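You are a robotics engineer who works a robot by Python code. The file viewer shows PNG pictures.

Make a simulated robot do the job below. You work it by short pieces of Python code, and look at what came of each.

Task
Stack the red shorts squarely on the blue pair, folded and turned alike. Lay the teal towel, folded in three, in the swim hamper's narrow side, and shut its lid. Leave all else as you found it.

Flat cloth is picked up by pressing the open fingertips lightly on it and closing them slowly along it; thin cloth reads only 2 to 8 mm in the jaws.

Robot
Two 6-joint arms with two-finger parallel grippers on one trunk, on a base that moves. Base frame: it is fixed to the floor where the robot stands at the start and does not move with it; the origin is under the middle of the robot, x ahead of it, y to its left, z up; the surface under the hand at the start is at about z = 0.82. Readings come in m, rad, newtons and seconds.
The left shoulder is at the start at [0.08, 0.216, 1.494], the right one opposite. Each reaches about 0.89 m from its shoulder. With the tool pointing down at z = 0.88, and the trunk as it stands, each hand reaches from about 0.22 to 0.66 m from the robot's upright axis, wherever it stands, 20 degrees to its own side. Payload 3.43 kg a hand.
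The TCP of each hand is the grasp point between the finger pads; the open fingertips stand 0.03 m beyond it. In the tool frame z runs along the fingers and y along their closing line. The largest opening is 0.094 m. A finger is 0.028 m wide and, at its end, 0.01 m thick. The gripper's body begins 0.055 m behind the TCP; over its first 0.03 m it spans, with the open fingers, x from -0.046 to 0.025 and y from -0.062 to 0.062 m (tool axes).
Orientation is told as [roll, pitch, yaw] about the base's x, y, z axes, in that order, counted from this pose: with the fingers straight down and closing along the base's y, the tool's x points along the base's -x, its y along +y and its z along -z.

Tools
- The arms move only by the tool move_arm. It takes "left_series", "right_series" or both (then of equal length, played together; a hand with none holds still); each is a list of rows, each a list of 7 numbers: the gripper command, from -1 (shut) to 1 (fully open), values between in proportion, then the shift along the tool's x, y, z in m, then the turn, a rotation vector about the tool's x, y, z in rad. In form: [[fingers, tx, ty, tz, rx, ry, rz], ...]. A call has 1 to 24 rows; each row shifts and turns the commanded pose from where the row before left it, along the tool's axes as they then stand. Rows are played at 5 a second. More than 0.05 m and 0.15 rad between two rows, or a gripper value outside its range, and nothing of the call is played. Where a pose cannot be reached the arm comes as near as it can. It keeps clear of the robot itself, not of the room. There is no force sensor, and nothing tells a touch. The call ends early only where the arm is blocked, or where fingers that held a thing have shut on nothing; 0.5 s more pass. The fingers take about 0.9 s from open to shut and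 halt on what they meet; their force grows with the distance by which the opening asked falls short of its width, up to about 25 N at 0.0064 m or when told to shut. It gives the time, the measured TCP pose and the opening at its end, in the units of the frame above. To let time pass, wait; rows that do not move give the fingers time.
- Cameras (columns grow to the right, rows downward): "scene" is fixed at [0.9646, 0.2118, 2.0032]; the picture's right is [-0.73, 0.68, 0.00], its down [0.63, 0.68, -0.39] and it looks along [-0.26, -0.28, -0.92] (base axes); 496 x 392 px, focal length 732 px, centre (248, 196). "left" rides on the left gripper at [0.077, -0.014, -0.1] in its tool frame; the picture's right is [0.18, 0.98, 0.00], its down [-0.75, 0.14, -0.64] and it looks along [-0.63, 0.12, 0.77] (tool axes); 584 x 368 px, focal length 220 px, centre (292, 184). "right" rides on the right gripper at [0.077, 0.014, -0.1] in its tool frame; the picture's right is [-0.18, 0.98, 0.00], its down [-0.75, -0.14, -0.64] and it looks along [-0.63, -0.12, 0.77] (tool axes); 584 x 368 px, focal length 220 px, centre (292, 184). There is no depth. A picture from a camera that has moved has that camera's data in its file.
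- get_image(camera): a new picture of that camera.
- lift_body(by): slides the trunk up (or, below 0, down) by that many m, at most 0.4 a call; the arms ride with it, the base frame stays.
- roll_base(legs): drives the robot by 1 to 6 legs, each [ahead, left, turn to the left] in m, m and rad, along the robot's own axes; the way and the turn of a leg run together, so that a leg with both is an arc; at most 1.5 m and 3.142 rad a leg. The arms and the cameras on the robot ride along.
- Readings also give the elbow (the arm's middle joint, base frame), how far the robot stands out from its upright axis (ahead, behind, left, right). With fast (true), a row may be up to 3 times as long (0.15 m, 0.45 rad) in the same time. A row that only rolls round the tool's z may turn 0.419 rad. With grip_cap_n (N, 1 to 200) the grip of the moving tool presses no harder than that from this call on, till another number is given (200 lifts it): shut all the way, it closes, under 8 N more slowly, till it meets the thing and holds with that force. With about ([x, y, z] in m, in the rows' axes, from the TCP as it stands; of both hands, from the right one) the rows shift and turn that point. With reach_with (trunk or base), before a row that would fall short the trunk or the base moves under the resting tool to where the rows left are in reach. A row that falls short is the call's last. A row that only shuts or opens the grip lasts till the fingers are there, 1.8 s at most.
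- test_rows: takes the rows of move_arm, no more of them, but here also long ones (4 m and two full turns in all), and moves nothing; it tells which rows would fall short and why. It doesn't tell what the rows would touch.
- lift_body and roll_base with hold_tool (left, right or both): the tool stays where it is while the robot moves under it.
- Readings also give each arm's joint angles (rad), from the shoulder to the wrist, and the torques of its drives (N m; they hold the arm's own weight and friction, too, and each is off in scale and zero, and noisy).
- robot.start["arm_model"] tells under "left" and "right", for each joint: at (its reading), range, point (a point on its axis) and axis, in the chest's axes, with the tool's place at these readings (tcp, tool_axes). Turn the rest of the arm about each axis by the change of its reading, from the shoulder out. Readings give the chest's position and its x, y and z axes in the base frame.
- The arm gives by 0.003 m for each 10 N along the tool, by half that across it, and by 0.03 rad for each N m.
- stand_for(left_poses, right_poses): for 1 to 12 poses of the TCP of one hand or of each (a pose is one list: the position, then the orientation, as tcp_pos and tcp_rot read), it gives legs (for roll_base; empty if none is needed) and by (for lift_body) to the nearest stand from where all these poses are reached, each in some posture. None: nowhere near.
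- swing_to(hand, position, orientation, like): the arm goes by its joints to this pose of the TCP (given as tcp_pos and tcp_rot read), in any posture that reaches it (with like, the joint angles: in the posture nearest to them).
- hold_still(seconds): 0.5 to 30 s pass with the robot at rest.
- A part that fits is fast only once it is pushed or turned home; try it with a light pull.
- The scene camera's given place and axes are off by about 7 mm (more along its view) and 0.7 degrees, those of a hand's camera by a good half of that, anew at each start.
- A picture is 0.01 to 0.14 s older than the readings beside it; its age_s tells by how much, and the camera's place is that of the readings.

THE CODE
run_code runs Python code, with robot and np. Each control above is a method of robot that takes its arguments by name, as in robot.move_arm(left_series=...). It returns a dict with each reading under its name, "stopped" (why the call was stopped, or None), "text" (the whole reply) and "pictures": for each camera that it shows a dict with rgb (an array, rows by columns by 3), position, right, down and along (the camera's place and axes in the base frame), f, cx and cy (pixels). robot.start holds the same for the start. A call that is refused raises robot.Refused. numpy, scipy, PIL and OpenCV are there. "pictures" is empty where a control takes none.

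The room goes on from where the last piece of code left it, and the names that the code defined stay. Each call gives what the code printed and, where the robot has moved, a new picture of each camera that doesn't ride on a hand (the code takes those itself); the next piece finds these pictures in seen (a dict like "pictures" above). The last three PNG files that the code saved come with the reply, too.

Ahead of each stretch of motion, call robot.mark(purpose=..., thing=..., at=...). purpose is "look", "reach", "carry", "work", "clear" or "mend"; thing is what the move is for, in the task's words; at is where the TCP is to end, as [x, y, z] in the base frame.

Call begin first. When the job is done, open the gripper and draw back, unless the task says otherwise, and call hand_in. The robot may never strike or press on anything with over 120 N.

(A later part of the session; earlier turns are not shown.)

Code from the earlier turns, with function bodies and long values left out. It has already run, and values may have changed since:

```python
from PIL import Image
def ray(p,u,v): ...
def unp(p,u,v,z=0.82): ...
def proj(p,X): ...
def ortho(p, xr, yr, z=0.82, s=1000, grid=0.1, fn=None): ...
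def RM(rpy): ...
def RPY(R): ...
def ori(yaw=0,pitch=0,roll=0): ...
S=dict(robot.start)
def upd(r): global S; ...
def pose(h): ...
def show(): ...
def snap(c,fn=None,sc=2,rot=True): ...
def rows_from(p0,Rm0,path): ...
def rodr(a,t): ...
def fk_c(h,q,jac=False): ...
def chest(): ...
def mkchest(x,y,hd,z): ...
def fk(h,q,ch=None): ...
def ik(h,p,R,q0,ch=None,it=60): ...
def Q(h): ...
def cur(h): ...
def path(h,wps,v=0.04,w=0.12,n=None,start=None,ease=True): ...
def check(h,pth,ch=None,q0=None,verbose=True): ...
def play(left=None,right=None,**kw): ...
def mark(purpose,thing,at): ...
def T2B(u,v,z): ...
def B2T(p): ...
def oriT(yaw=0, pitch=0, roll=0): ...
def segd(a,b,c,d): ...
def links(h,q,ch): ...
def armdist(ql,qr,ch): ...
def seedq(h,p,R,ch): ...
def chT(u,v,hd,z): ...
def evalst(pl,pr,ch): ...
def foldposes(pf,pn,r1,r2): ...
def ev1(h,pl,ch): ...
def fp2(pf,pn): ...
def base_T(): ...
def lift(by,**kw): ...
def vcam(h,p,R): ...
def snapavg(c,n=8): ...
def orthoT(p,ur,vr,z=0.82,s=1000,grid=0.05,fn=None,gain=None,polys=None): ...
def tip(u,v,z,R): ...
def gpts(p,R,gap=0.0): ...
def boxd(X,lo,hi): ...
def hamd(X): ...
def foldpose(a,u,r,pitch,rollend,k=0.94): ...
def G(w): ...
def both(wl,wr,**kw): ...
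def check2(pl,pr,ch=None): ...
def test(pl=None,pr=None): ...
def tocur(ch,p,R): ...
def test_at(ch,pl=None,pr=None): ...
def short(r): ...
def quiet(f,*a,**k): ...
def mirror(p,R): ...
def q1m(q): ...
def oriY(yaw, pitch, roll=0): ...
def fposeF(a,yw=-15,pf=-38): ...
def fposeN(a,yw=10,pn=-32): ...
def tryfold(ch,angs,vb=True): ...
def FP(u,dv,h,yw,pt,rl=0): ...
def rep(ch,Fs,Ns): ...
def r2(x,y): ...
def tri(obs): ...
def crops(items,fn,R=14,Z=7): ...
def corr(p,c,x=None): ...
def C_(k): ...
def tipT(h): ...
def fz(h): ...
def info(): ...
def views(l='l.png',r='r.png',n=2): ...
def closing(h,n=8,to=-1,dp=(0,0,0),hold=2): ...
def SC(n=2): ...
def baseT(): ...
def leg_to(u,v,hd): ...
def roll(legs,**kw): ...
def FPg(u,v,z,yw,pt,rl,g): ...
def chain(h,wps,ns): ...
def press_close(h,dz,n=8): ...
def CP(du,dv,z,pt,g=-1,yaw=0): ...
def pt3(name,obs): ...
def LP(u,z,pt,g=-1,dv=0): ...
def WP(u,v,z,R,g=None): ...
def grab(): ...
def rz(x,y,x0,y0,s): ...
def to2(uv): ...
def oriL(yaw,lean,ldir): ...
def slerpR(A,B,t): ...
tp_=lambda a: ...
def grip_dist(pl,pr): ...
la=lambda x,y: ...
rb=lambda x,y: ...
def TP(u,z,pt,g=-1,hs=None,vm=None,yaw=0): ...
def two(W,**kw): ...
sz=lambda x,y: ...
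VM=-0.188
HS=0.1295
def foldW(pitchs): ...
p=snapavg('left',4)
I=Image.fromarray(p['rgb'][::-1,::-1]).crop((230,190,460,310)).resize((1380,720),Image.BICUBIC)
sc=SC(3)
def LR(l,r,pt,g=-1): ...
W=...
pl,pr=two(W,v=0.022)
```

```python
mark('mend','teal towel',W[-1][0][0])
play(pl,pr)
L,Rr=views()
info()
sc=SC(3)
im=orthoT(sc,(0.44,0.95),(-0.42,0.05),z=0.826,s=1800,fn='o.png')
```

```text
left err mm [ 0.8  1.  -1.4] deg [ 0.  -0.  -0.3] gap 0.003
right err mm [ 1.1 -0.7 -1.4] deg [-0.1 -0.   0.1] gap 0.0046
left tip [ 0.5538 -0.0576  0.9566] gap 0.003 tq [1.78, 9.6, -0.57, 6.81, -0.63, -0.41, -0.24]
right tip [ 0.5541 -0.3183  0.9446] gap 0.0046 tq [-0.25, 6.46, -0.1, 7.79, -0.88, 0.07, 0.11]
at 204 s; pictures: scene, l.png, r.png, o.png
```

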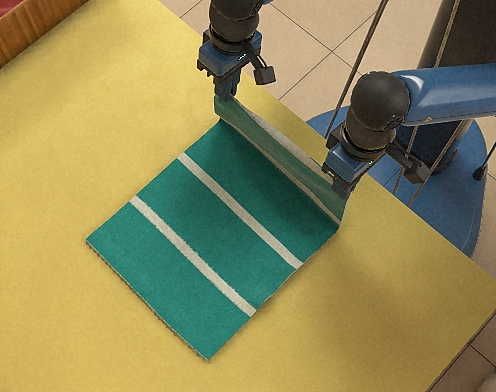

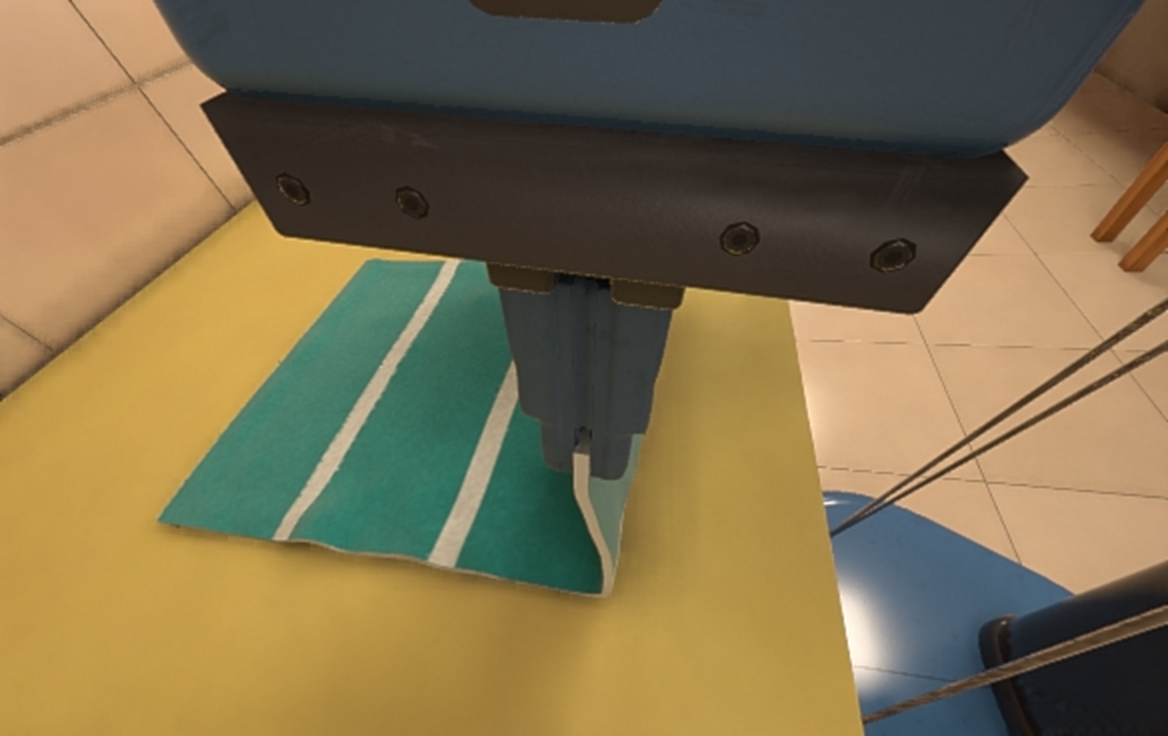

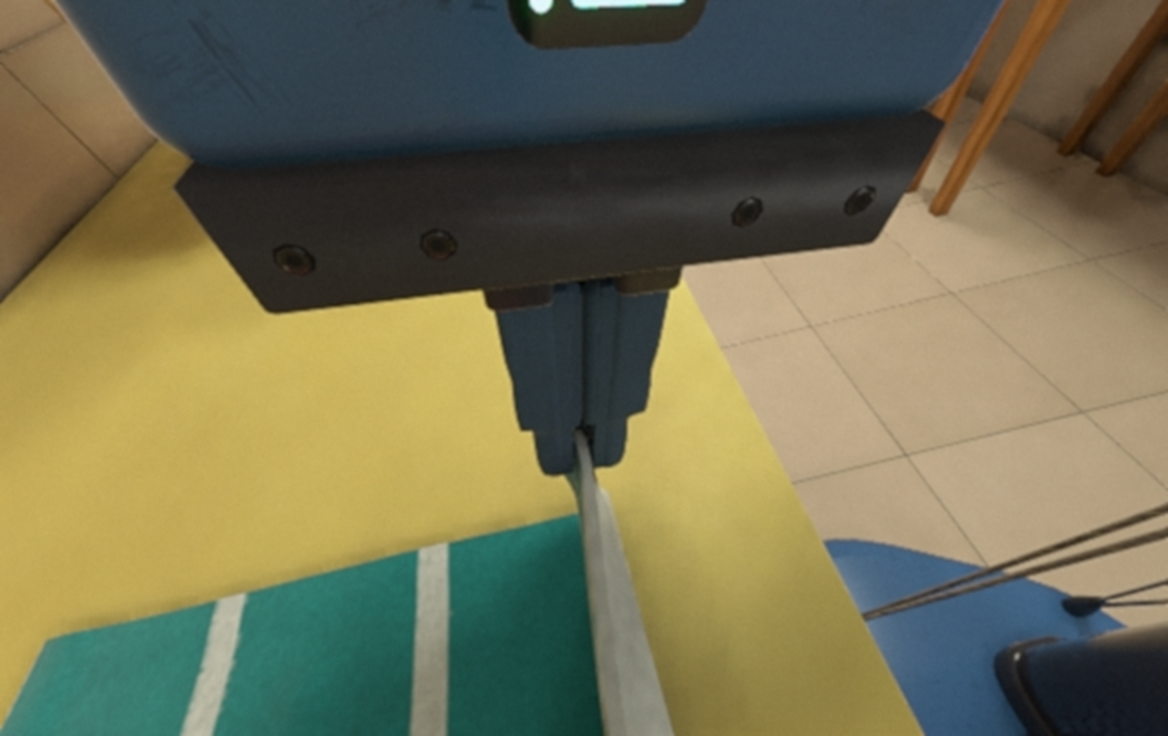

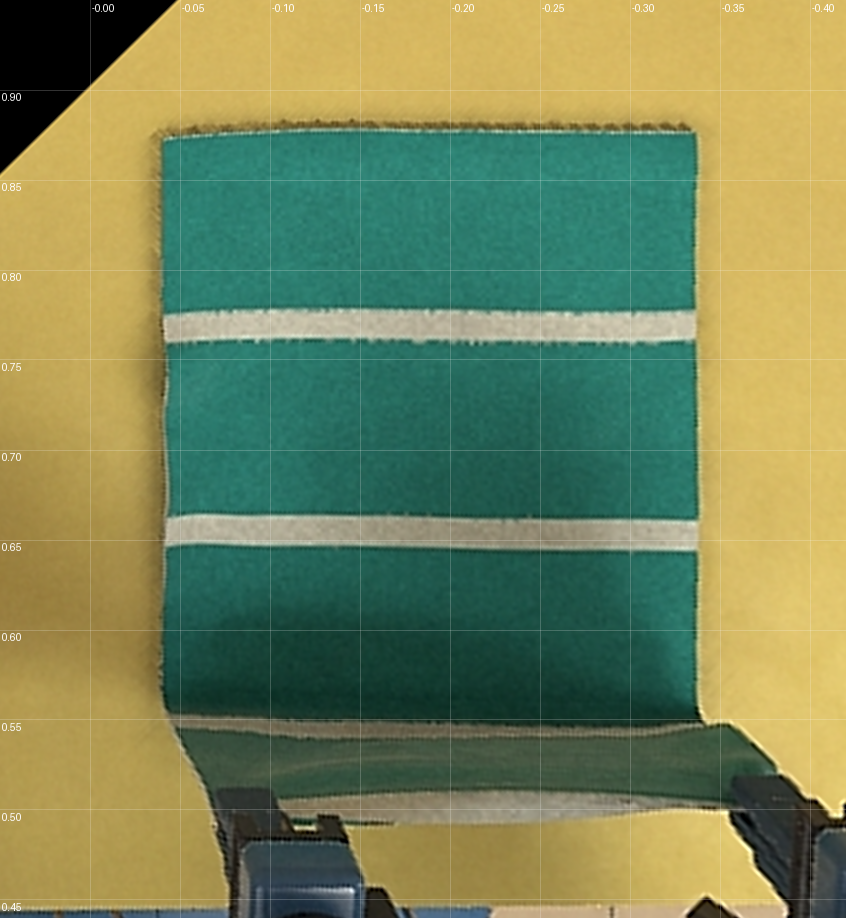

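```python
W=[LR((0.572,0.936),(0.568,0.928),-4),LR((0.603,0.903),(0.597,0.897),2),LR((0.640,0.869),(0.631,0.866),8),LR((0.669,0.847),(0.657,0.847),13)]
pl,pr=two(W,v=0.018)
ok=check2(pl,pr)
if ok:
    mark('work','teal towel',W[-1][0][0])
    play(pl,pr)
    L,Rr=views()
    info()
    sc=SC(3)
    im=orthoT(sc,(0.44,0.95),(-0.42,0.05),z=0.826,s=1800,fn='o.png')
```

```text
left n 11 min margin (np.float64(0.17), 0) bad [] qend [-0.3   0.52  0.    0.87  0.06 -1.61 -1.3 ]
right n 11 min margin (np.float64(0.2), 3) bad [] qend [-0.04  0.36  0.    1.13  0.01 -1.71  1.63]
arm dist 0.139 hamper 0.345
left err mm [ 0.8  0.6 -0.5] deg [ 0.  -0.3 -0. ] gap 0.003
right err mm [ 0.7 -0.4 -0.9] deg [ 0.  -0.5 -0.1] gap 0.0046
left tip [ 0.67   -0.058   0.8464] gap 0.003 tq [2.29, 18.46, -0.59, 5.97, -0.48, -0.68, -0.28]
right tip [ 0.6579 -0.318   0.846 ] gap 0.0046 tq [-0.3, 14.52, 0.35, 7.59, -0.7, -0.43, 0.12]
at 207 s; pictures: scene, l.png, r.png, o.png
```

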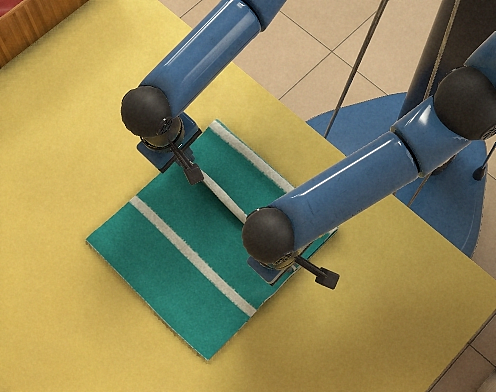

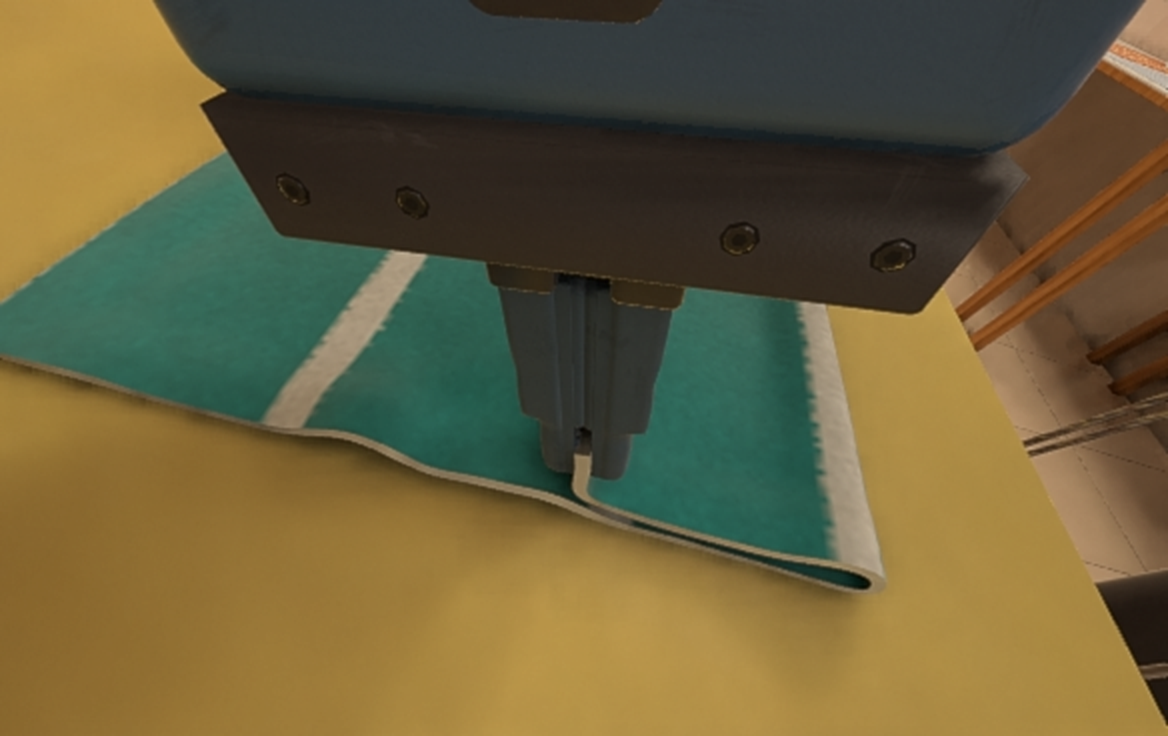

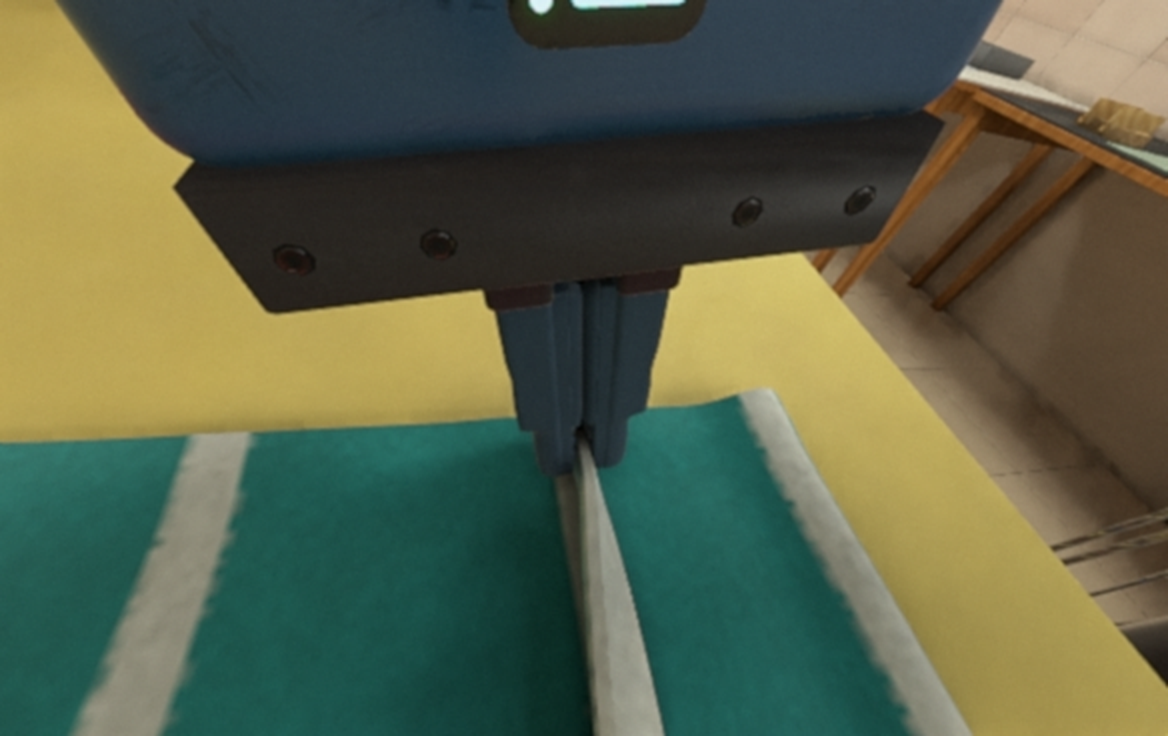

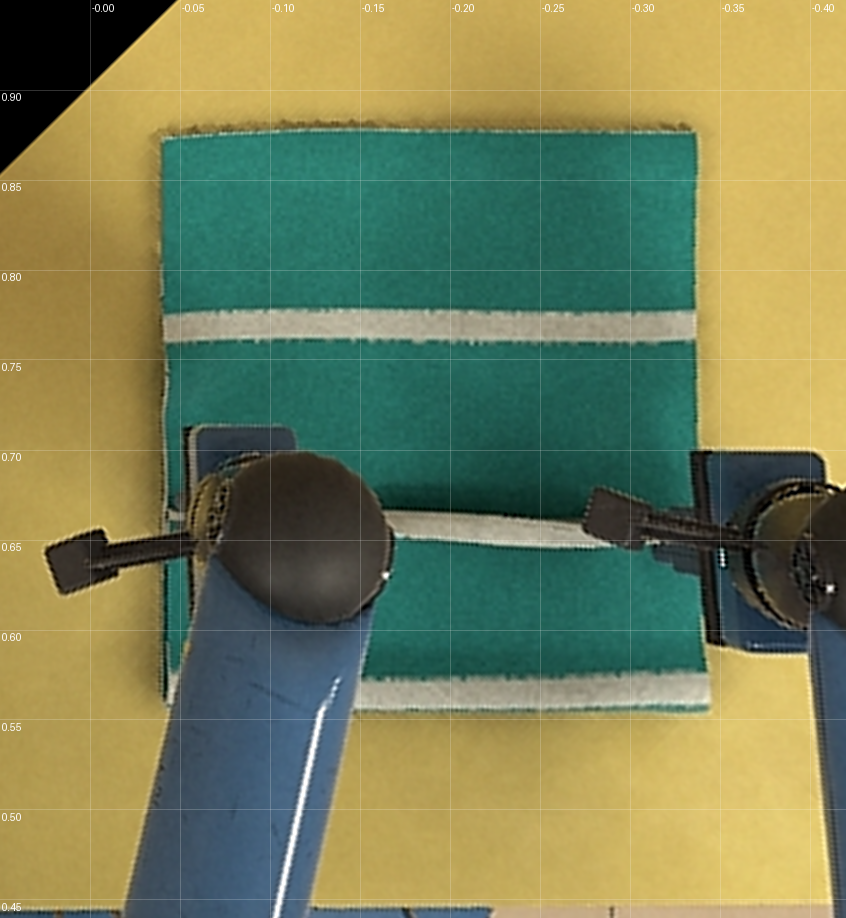

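```python
W=[LR((0.673,0.846),(0.661,0.846),13,G(0.016)),LR((0.676,0.845),(0.665,0.845),12,G(0.02)),LR((0.690,0.843),(0.681,0.843),8,G(0.026)),LR((0.706,0.843),(0.699,0.843),4,G(0.03)),LR((0.722,0.848),(0.718,0.848),1,G(0.036)),LR((0.738,0.865),(0.738,0.865),0,G(0.043)),LR((0.748,0.895),(0.748,0.895),0,G(0.043))]
ns=[2,1,1,1,1,1,2]
pl=chain('left',[w[0] for w in W],ns); pr=chain('right',[w[1] for w in W],ns)
ok=check2(pl,pr); r=test(pl,pr)
if ok and 'short' not in r['text']:
    mark('clear','teal towel',W[-1][0][0])
    play(pl,pr)
    L,Rr=views()
    info()
    sc=SC(3)
    im=orthoT(sc,(0.44,0.95),(-0.42,0.05),z=0.826,s=1800,fn='o.png')
```

```text
left n 9 min margin (np.float64(0.41), 0) bad [] qend [-0.29  0.57  0.    0.95  0.   -1.53 -1.31]
right n 9 min margin (np.float64(0.3), 0) bad [] qend [-0.03  0.46  0.    1.14  0.   -1.6   1.63]
arm dist 0.139 hamper 0.345
every row is in reach
left err mm [ 1.1  0.5 -0.8] deg [-0.1 -0.  -0.4] gap 0.0429
right err mm [ 1.5 -0.5 -1.7] deg [-0.1 -0.1  0.1] gap 0.0426
left tip [ 0.7491 -0.0582  0.8942] gap 0.0429 tq [0.6, 20.08, -0.55, 7.02, 0.09, -0.27, -0.19]
right tip [ 0.7496 -0.3182  0.8933] gap 0.0426 tq [-0.99, 17.78, 0.14, 7.37, 0.07, 0.04, 0.15]
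at 209 s; pictures: scene, l.png, r.png, o.png
```

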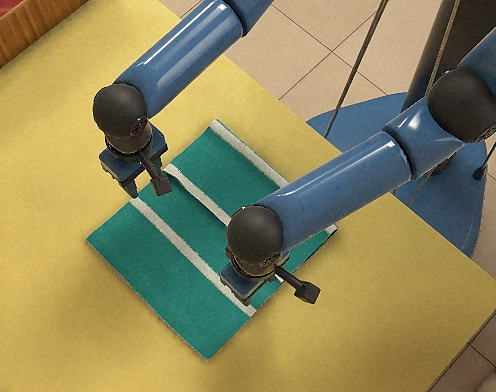

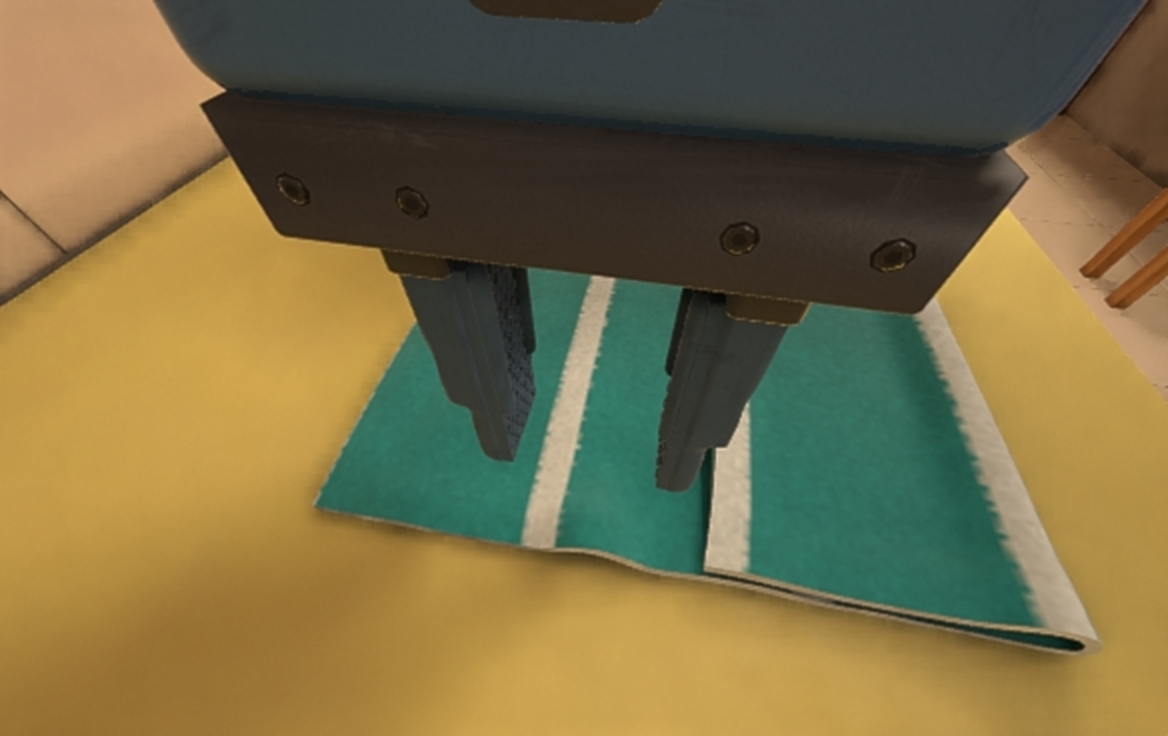

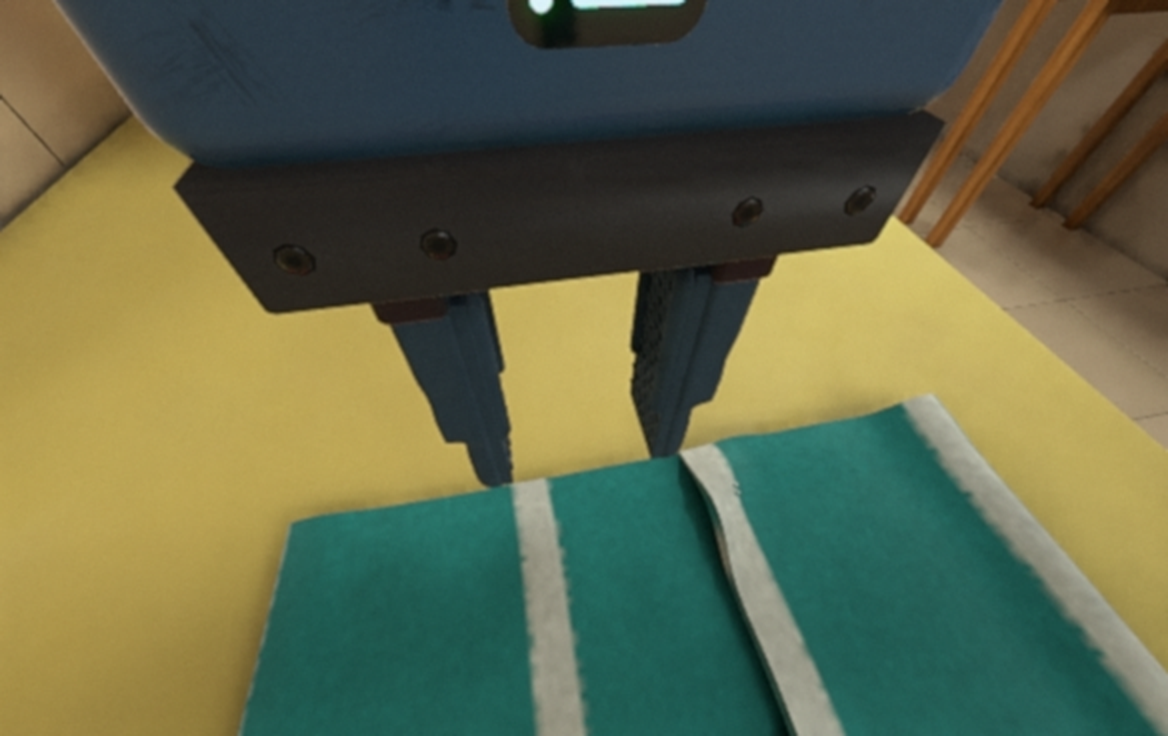

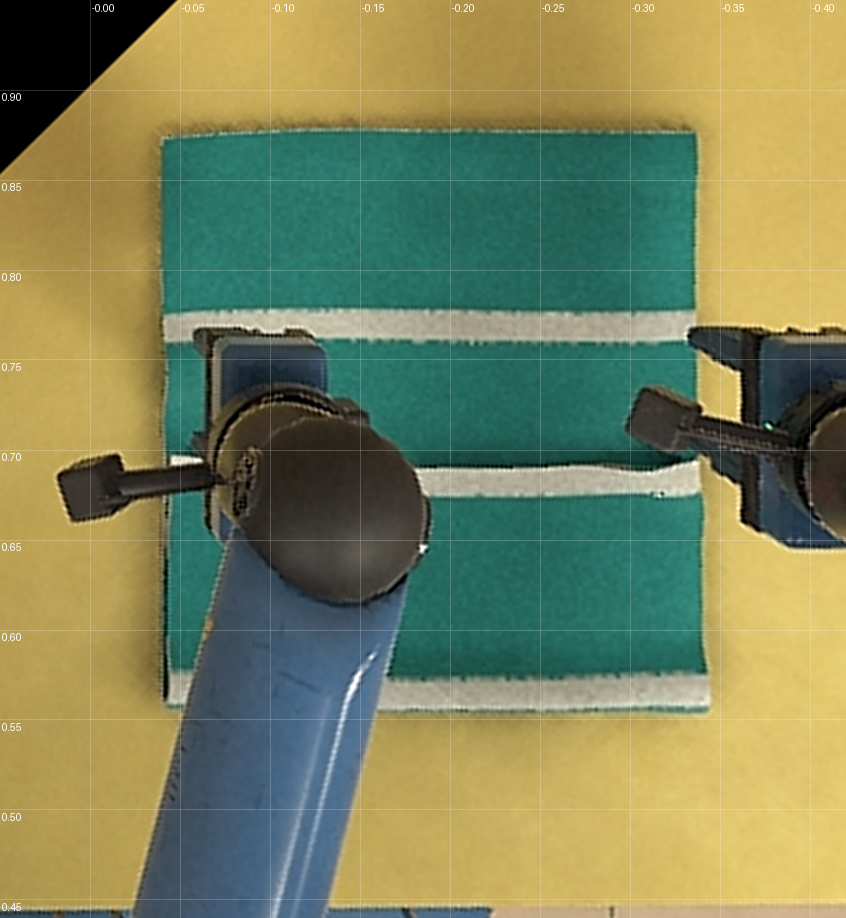

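```python
def foldW2():
    pts=[(0.861,0.819,0),(0.85,0.85,0),(0.80,0.895,-6),(0.75,0.93,-12),(0.712,0.955,-15),(0.66,0.905,-15),(0.61,0.865,-15),(0.585,0.848,-15)]
    return [TP(u,z,p) for u,z,p in pts]
for u0 in (0.21,0.22):
  for z in (1.35,1.365,1.38,1.395,1.41):
    W=foldW2(); ch=chT(u0,-0.188,0,z); out=[]
    for WW in (W,[TP(0.58,0.90,0),TP(0.58,0.82,0)]):
        for h,k in (('left',0),('right',1)):
            a=ev1(h,[w[k] for w in WW],ch); out.append(None if a is None else (round(float(a[0]),2),round(float(a[1][0][3]),2)))
    print(u0,z,out)
```

```text
0.21 1.35 [None, None, None, None]
0.21 1.365 [(0.03, 0.79), (0.03, 0.79), None, None]
0.21 1.38 [(0.07, 0.71), (0.07, 0.71), None, None]
0.21 1.395 [(0.12, 0.61), (0.12, 0.61), None, None]
0.21 1.41 [(0.17, 0.47), (0.17, 0.47), (0.04, 2.08), (0.04, 2.08)]
0.22 1.35 [None, None, None, None]
0.22 1.365 [(0.02, 0.88), (0.02, 0.87), None, None]
0.22 1.38 [(0.06, 0.8), (0.06, 0.8), None, None]
0.22 1.395 [(0.11, 0.72), (0.11, 0.72), None, None]
0.22 1.41 [(0.16, 0.62), (0.16, 0.62), (0.04, 2.11), (0.04, 2.11)]
at 209 s; pictures: none, as the robot has not moved
```

```python
mark('reach','teal towel',tip(0.859,-0.058,0.82,oriT(-90,0)))
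roll([leg_to(0.217,-0.188,0)])
lift(1.408-chest()[0][2],hold_tool='both')
info()
g=G(0.043)
W=[LR((0.852,0.862),(0.855,0.862),0,g),LR((0.858,0.842),(0.861,0.842),0,g)]
pl,pr=two(W,v=0.025)
ok=check2(pl,pr); r=test(pl,pr)
if ok and 'short' not in r['text']:
    play(pl,pr)
    L,Rr=views()
    info()
    sc=SC(3)
    im=orthoT(sc,(0.44,0.95),(-0.42,0.05),z=0.826,s=1800,fn='o.png')
```

```text
base T [ 0.22  -0.187 -0.087] None
chest [0.2281, -0.1737, 1.4081] None
left tip [ 0.8195 -0.1269  0.8947] gap 0.0429 tq [0.76, 20.26, -0.53, 7.25, 0.07, -0.24, -0.2]
right tip [ 0.8128 -0.3868  0.8934] gap 0.0426 tq [-0.81, 17.58, -0.04, 7.67, 0.06, 0.04, 0.15]
left n 6 min margin (np.float64(0.3), 0) bad [] qend [-0.15  0.67  0.    0.79 -0.   -1.46 -1.42]
right n 6 min margin (np.float64(0.26), 0) bad [] qend [-0.15  0.69  0.    0.76  0.   -1.45  1.72]
arm dist 0.139 hamper 0.291
every row is in reach
left err mm [-0.4 -0.3 -0.9] deg [-0.   0.1 -0. ] gap 0.0429
right err mm [-0.6 -0.1  0. ] deg [ 0.1 -0.1 -0.2] gap 0.0426
left tip [ 0.8575 -0.0588  0.8411] gap 0.0429 tq [0.73, 21.45, -0.68, 6.56, 0.03, -0.16, -0.28]
right tip [ 0.8605 -0.3175  0.842 ] gap 0.0426 tq [-1.18, 19.86, -0.04, 7.69, 0.07, -0.16, 0.17]
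at 214 s; pictures: scene, l.png, r.png, o.png
```

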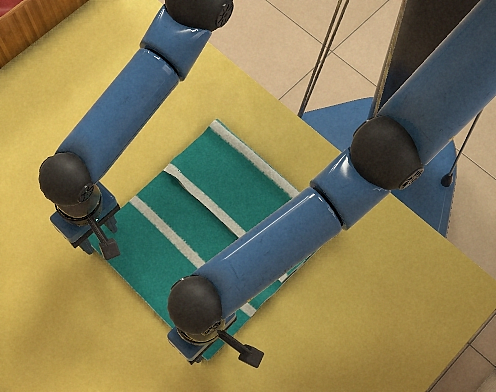

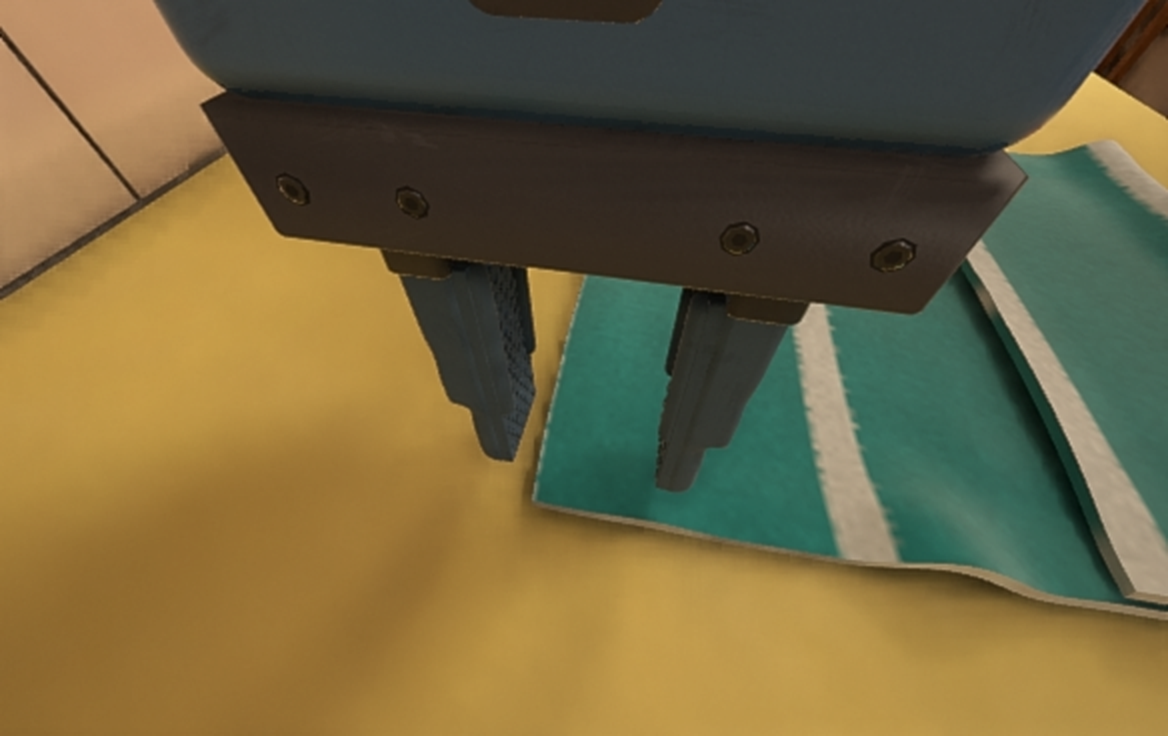

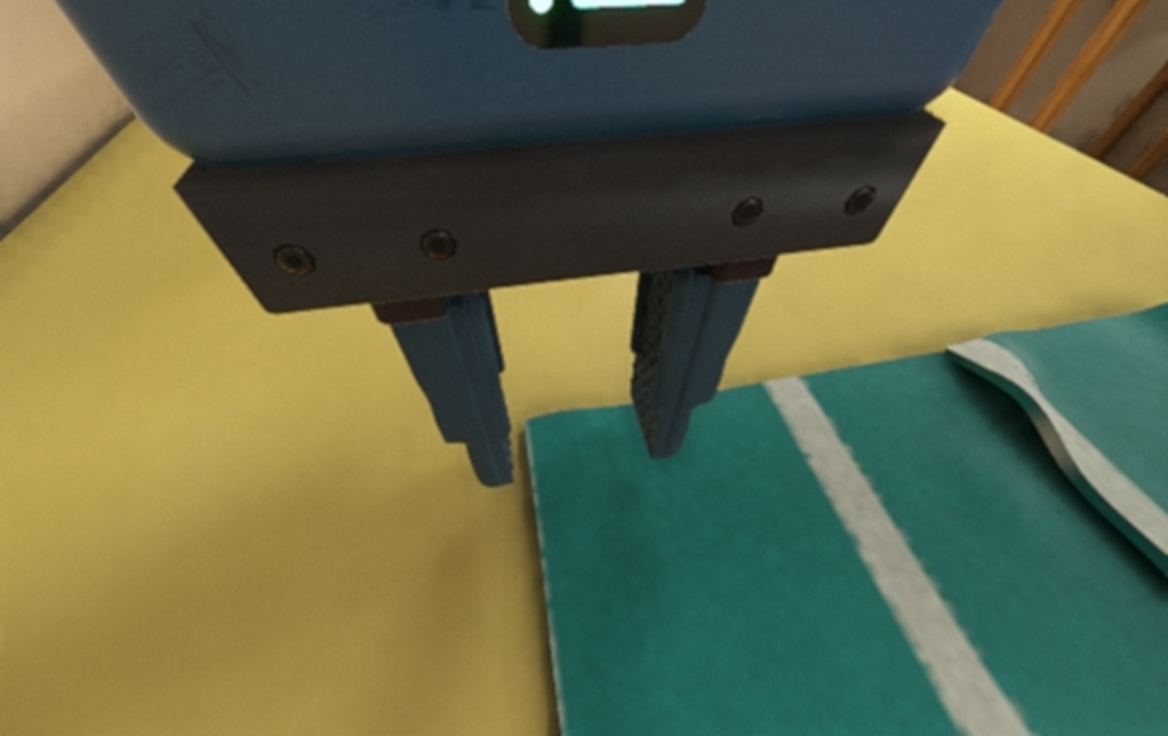

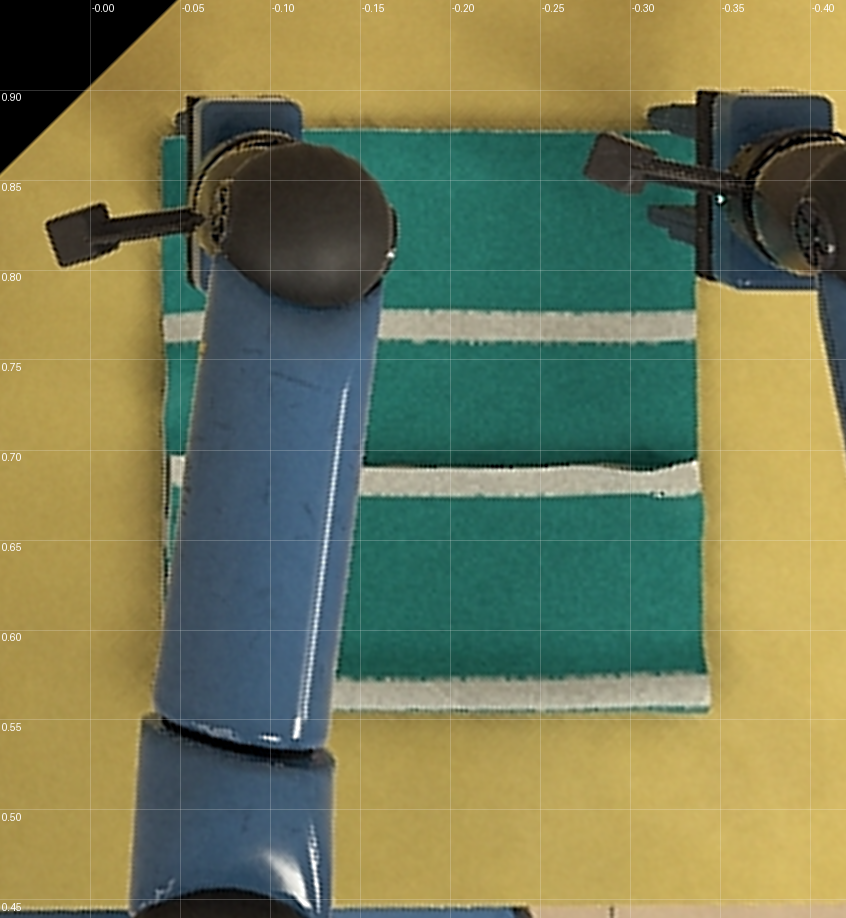

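```python
def pinch(u,v,z,R,g0,du,n=7,down=2):
    pts=[]
    for i in range(n+3):
        f=min(1,(i+1)/n); fa=min(1,max(0,i/n))
        pts.append((tip(u+du*fa,v,z,R),R,g0+(-1-g0)*f))
    return pts
R=oriT(-90,0); g=G(0.043)
pl=path('left',[WP(0.859,-0.0585,0.8215,R,g)],n=3)+pinch(0.859,-0.0585,0.8215,R,g,-0.016)
pr=path('right',[WP(0.862,-0.3175,0.8210,R,g)],n=3)+pinch(0.862,-0.3175,0.8210,R,g,-0.019)
ok=check2(pl,pr); r=test(pl,pr)
if ok and 'short' not in r['text']:
    play(pl,pr)
    L,Rr=views()
    info()
    sc=SC(3)
    im=orthoT(sc,(0.44,0.95),(-0.42,0.05),z=0.826,s=1800,fn='o.png')
```

```text
left n 13 min margin (np.float64(0.57), 0) bad [] qend [-0.16  0.63  0.    0.81  0.   -1.43 -1.41]
right n 13 min margin (np.float64(0.58), 12) bad [] qend [-0.15  0.63  0.    0.8   0.   -1.43  1.72]
arm dist 0.139 hamper 0.344
every row is in reach
left err mm [ 0.2 -0.5  2.1] deg [ 0.  -0.1 -0. ] gap 0.0063
right err mm [1.4 0.  2.5] deg [ 0.2 -0.3 -0.2] gap 0.0073
left tip [ 0.8433 -0.0591  0.8236] gap 0.0063 tq [0.28, 18.01, -0.28, 5.01, 0.15, -0.47, -0.22]
right tip [ 0.8445 -0.3174  0.8235] gap 0.0073 tq [-1.35, 16.1, -0.04, 5.24, 0.17, -0.4, 0.17]
at 218 s; pictures: scene, l.png, r.png, o.png
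```

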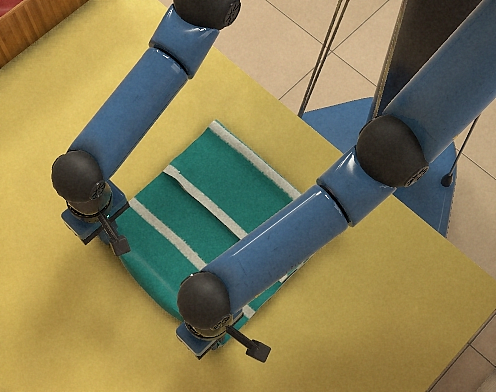

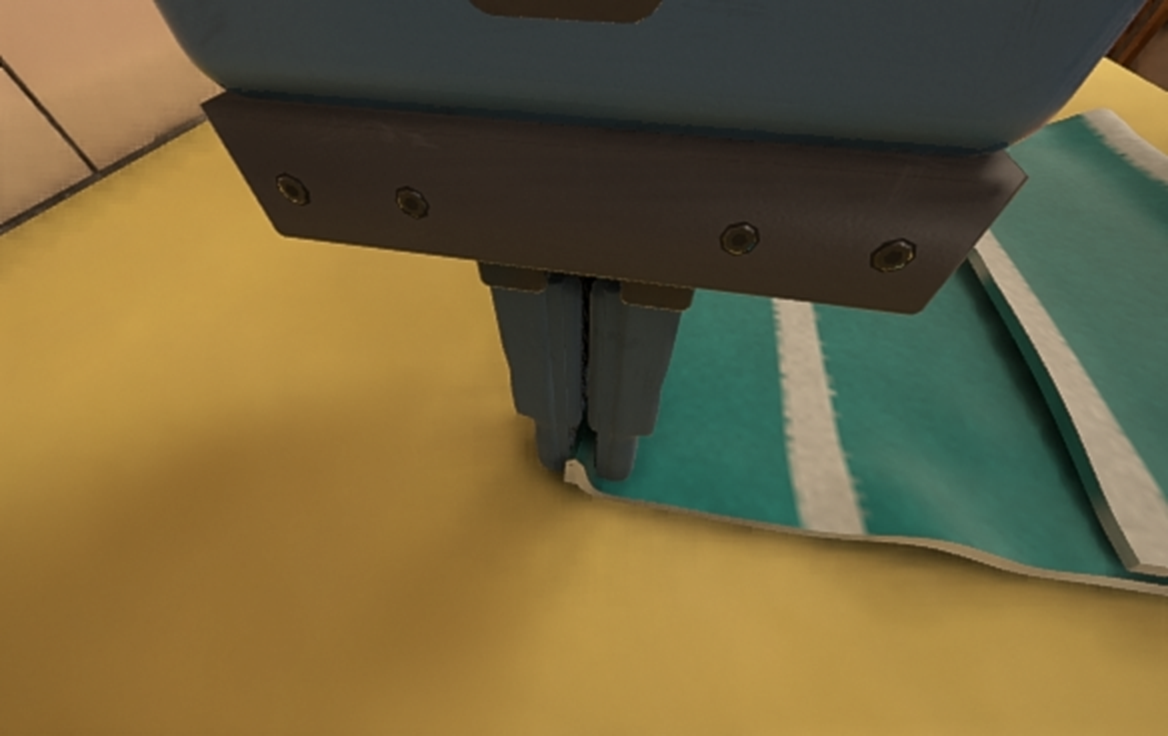

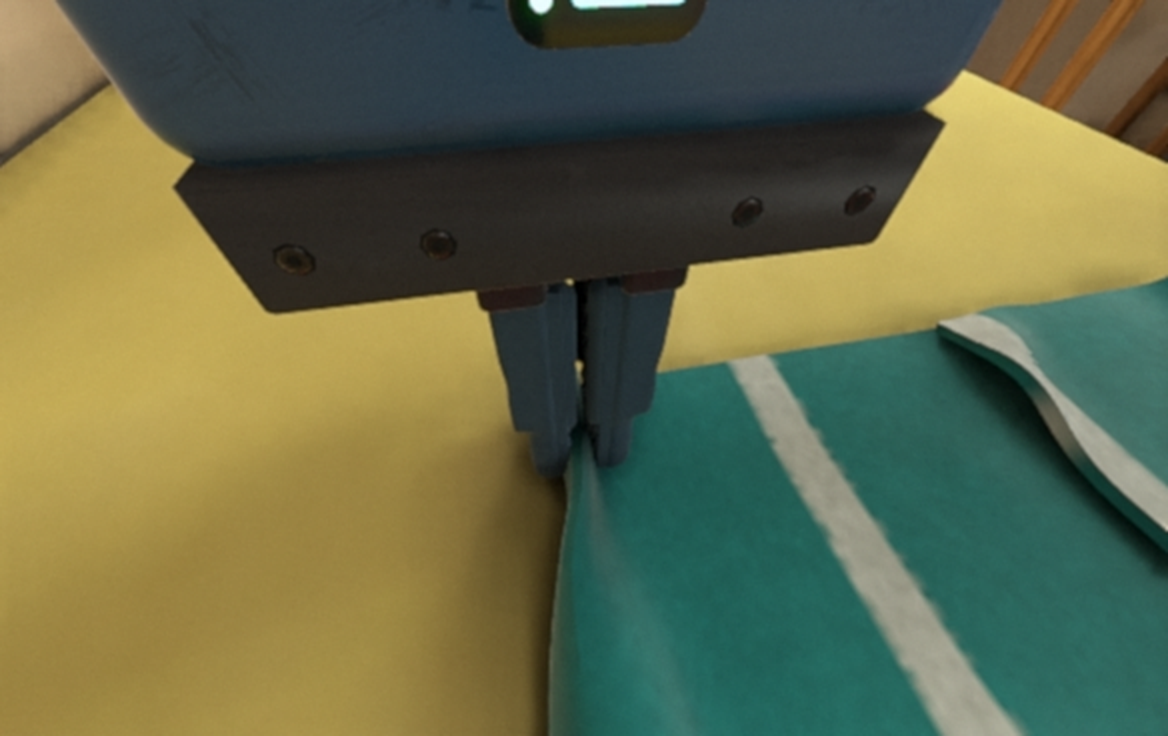

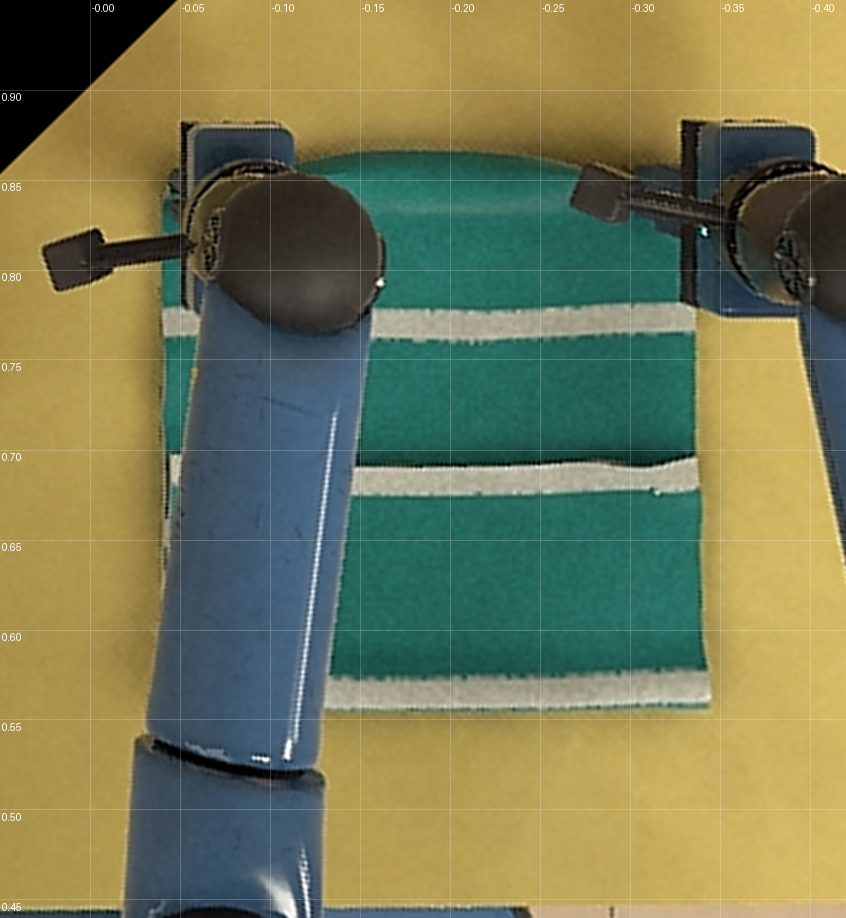

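```python
VM=-0.189
pts=[(0.838,0.835,0),(0.815,0.859,-3),(0.77,0.903,-9),(0.736,0.937,-13),(0.717,0.952,-15),(0.696,0.931,-15),(0.665,0.900,-15),(0.631,0.871,-15),(0.602,0.851,-15)]
W=[TP(*p) for p in pts]
pl,pr=two(W,v=0.0175)
ok=check2(pl,pr); r=test(pl,pr)
if ok and 'short' not in r['text']:
    mark('work','teal towel',W[-1][0][0])
    play(pl,pr)
    L,Rr=views()
    info()
    sc=SC(3)
    im=orthoT(sc,(0.44,0.95),(-0.42,0.05),z=0.83,s=1800,fn='o.png')
```

```text
left n 21 min margin (np.float64(0.17), 10) bad [] qend [-0.35 -0.26  0.    2.04 -0.09 -1.53 -1.23]
right n 21 min margin (np.float64(0.17), 10) bad [] qend [-0.33 -0.27  0.    2.04 -0.08 -1.53  1.89]
arm dist 0.139 hamper 0.343
every row is in reach
left err mm [-1.  -0.4 -0.3] deg [-0.1  0.5 -0.1] gap 0.0046
right err mm [-0.9 -0.2  0.2] deg [-0.1  0.1 -0.1] gap 0.0063
left tip [ 0.6007 -0.0599  0.8507] gap 0.0046 tq [1.01, 6.14, -0.84, 7.92, -0.02, 0.01, -0.27]
right tip [ 0.6011 -0.3187  0.8512] gap 0.0063 tq [-0.82, 4.46, 0.12, 8.31, 0.0, 0.27, 0.17]
at 222 s; pictures: scene, l.png, r.png, o.png
```

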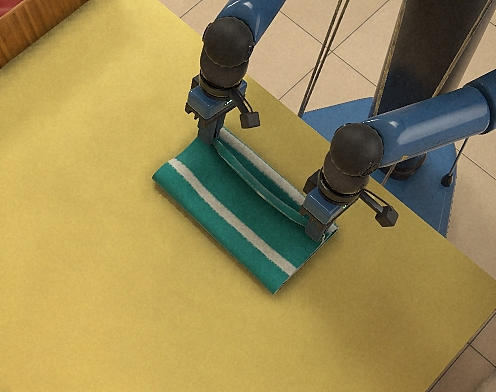

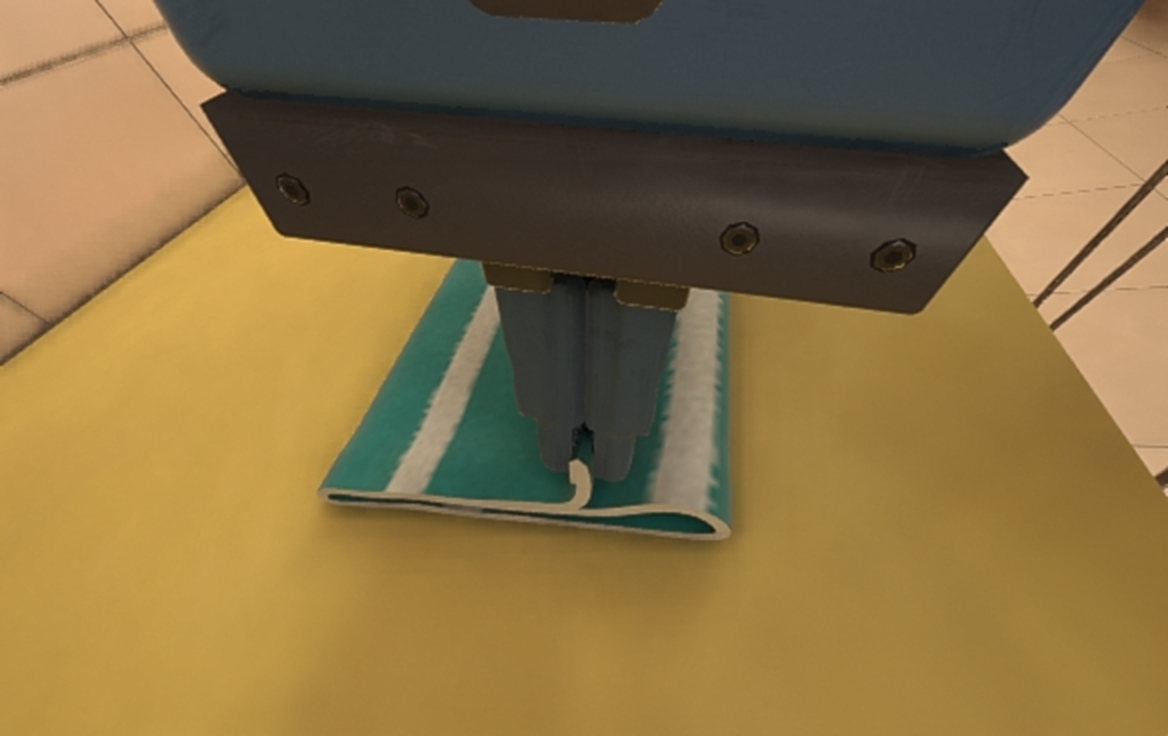

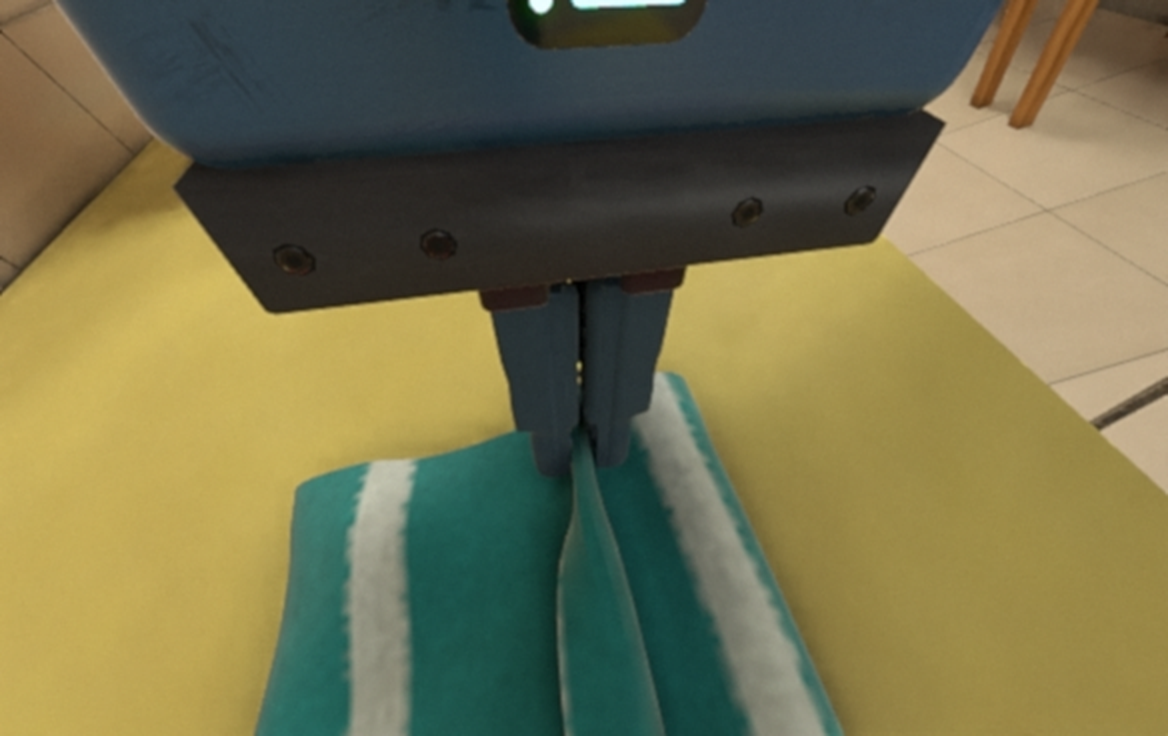

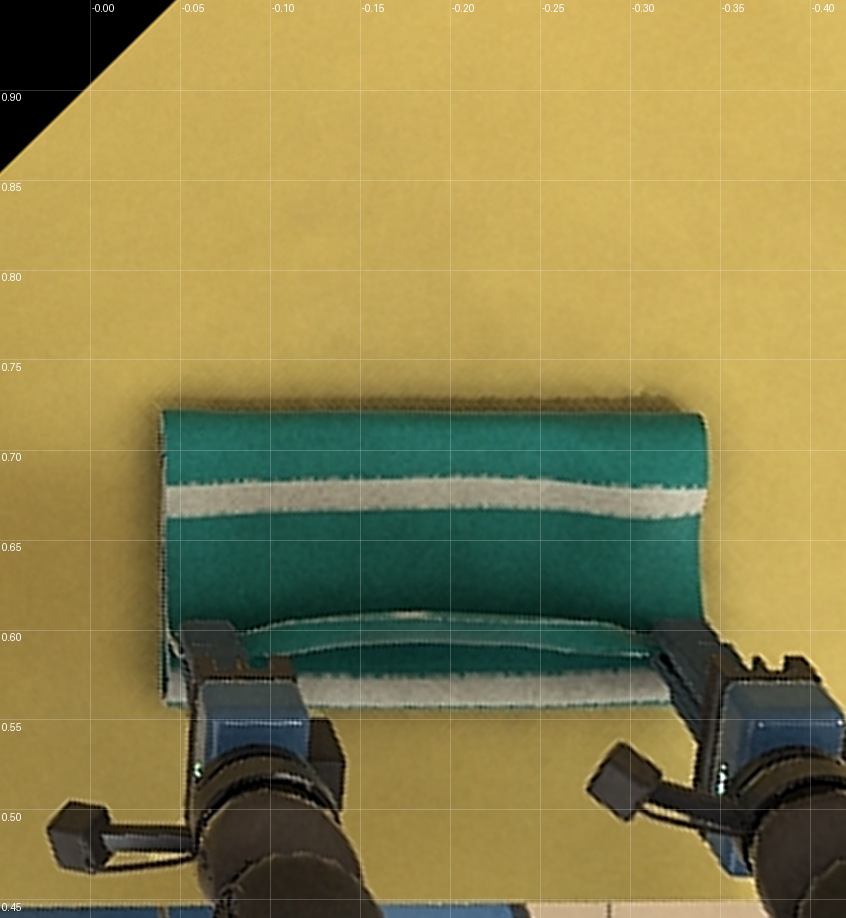

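```python
W=[TP(0.598,0.850,-15,G(0.018)),TP(0.594,0.849,-14,G(0.023)),TP(0.580,0.847,-12,G(0.026)),TP(0.564,0.846,-10,G(0.028)),TP(0.549,0.847,-8,G(0.03)),TP(0.538,0.856,-8,G(0.036)),TP(0.545,0.885,-8,G(0.05))]
ns=[2,1,1,1,1,1,2]
pl=chain('left',[w[0] for w in W],ns); pr=chain('right',[w[1] for w in W],ns)
ok=check2(pl,pr); r=test(pl,pr)
if ok and 'short' not in r['text']:
    mark('clear','teal towel',W[-1][0][0])
    play(pl,pr)
    L,Rr=views()
    info()
    sc=SC(3)
    im=orthoT(sc,(0.44,0.80),(-0.42,0.05),z=0.833,s=2200,fn='o.png')
```

```text
left n 9 min margin (np.float64(0.25), 8) bad [] qend [-0.39 -0.32  0.    2.22 -0.05 -1.76 -1.19]
right n 9 min margin (np.float64(0.25), 8) bad [] qend [-0.37 -0.33  0.    2.22 -0.05 -1.76  1.93]
arm dist 0.139 hamper 0.344
every row is in reach
left err mm [-0.2 -0.1 -0.4] deg [ 0.1 -0.  -0. ] gap 0.0495
right err mm [-0.1 -0.3 -0.6] deg [ 0.1 -0.  -0.1] gap 0.0502
left tip [ 0.5448 -0.0595  0.8846] gap 0.0495 tq [0.05, 4.21, -0.36, 7.31, 0.01, -0.17, -0.19]
right tip [ 0.5449 -0.3187  0.8844] gap 0.0502 tq [-0.75, 3.83, 0.01, 7.95, -0.03, 0.08, 0.12]
at 225 s; pictures: scene, l.png, r.png, o.png
```

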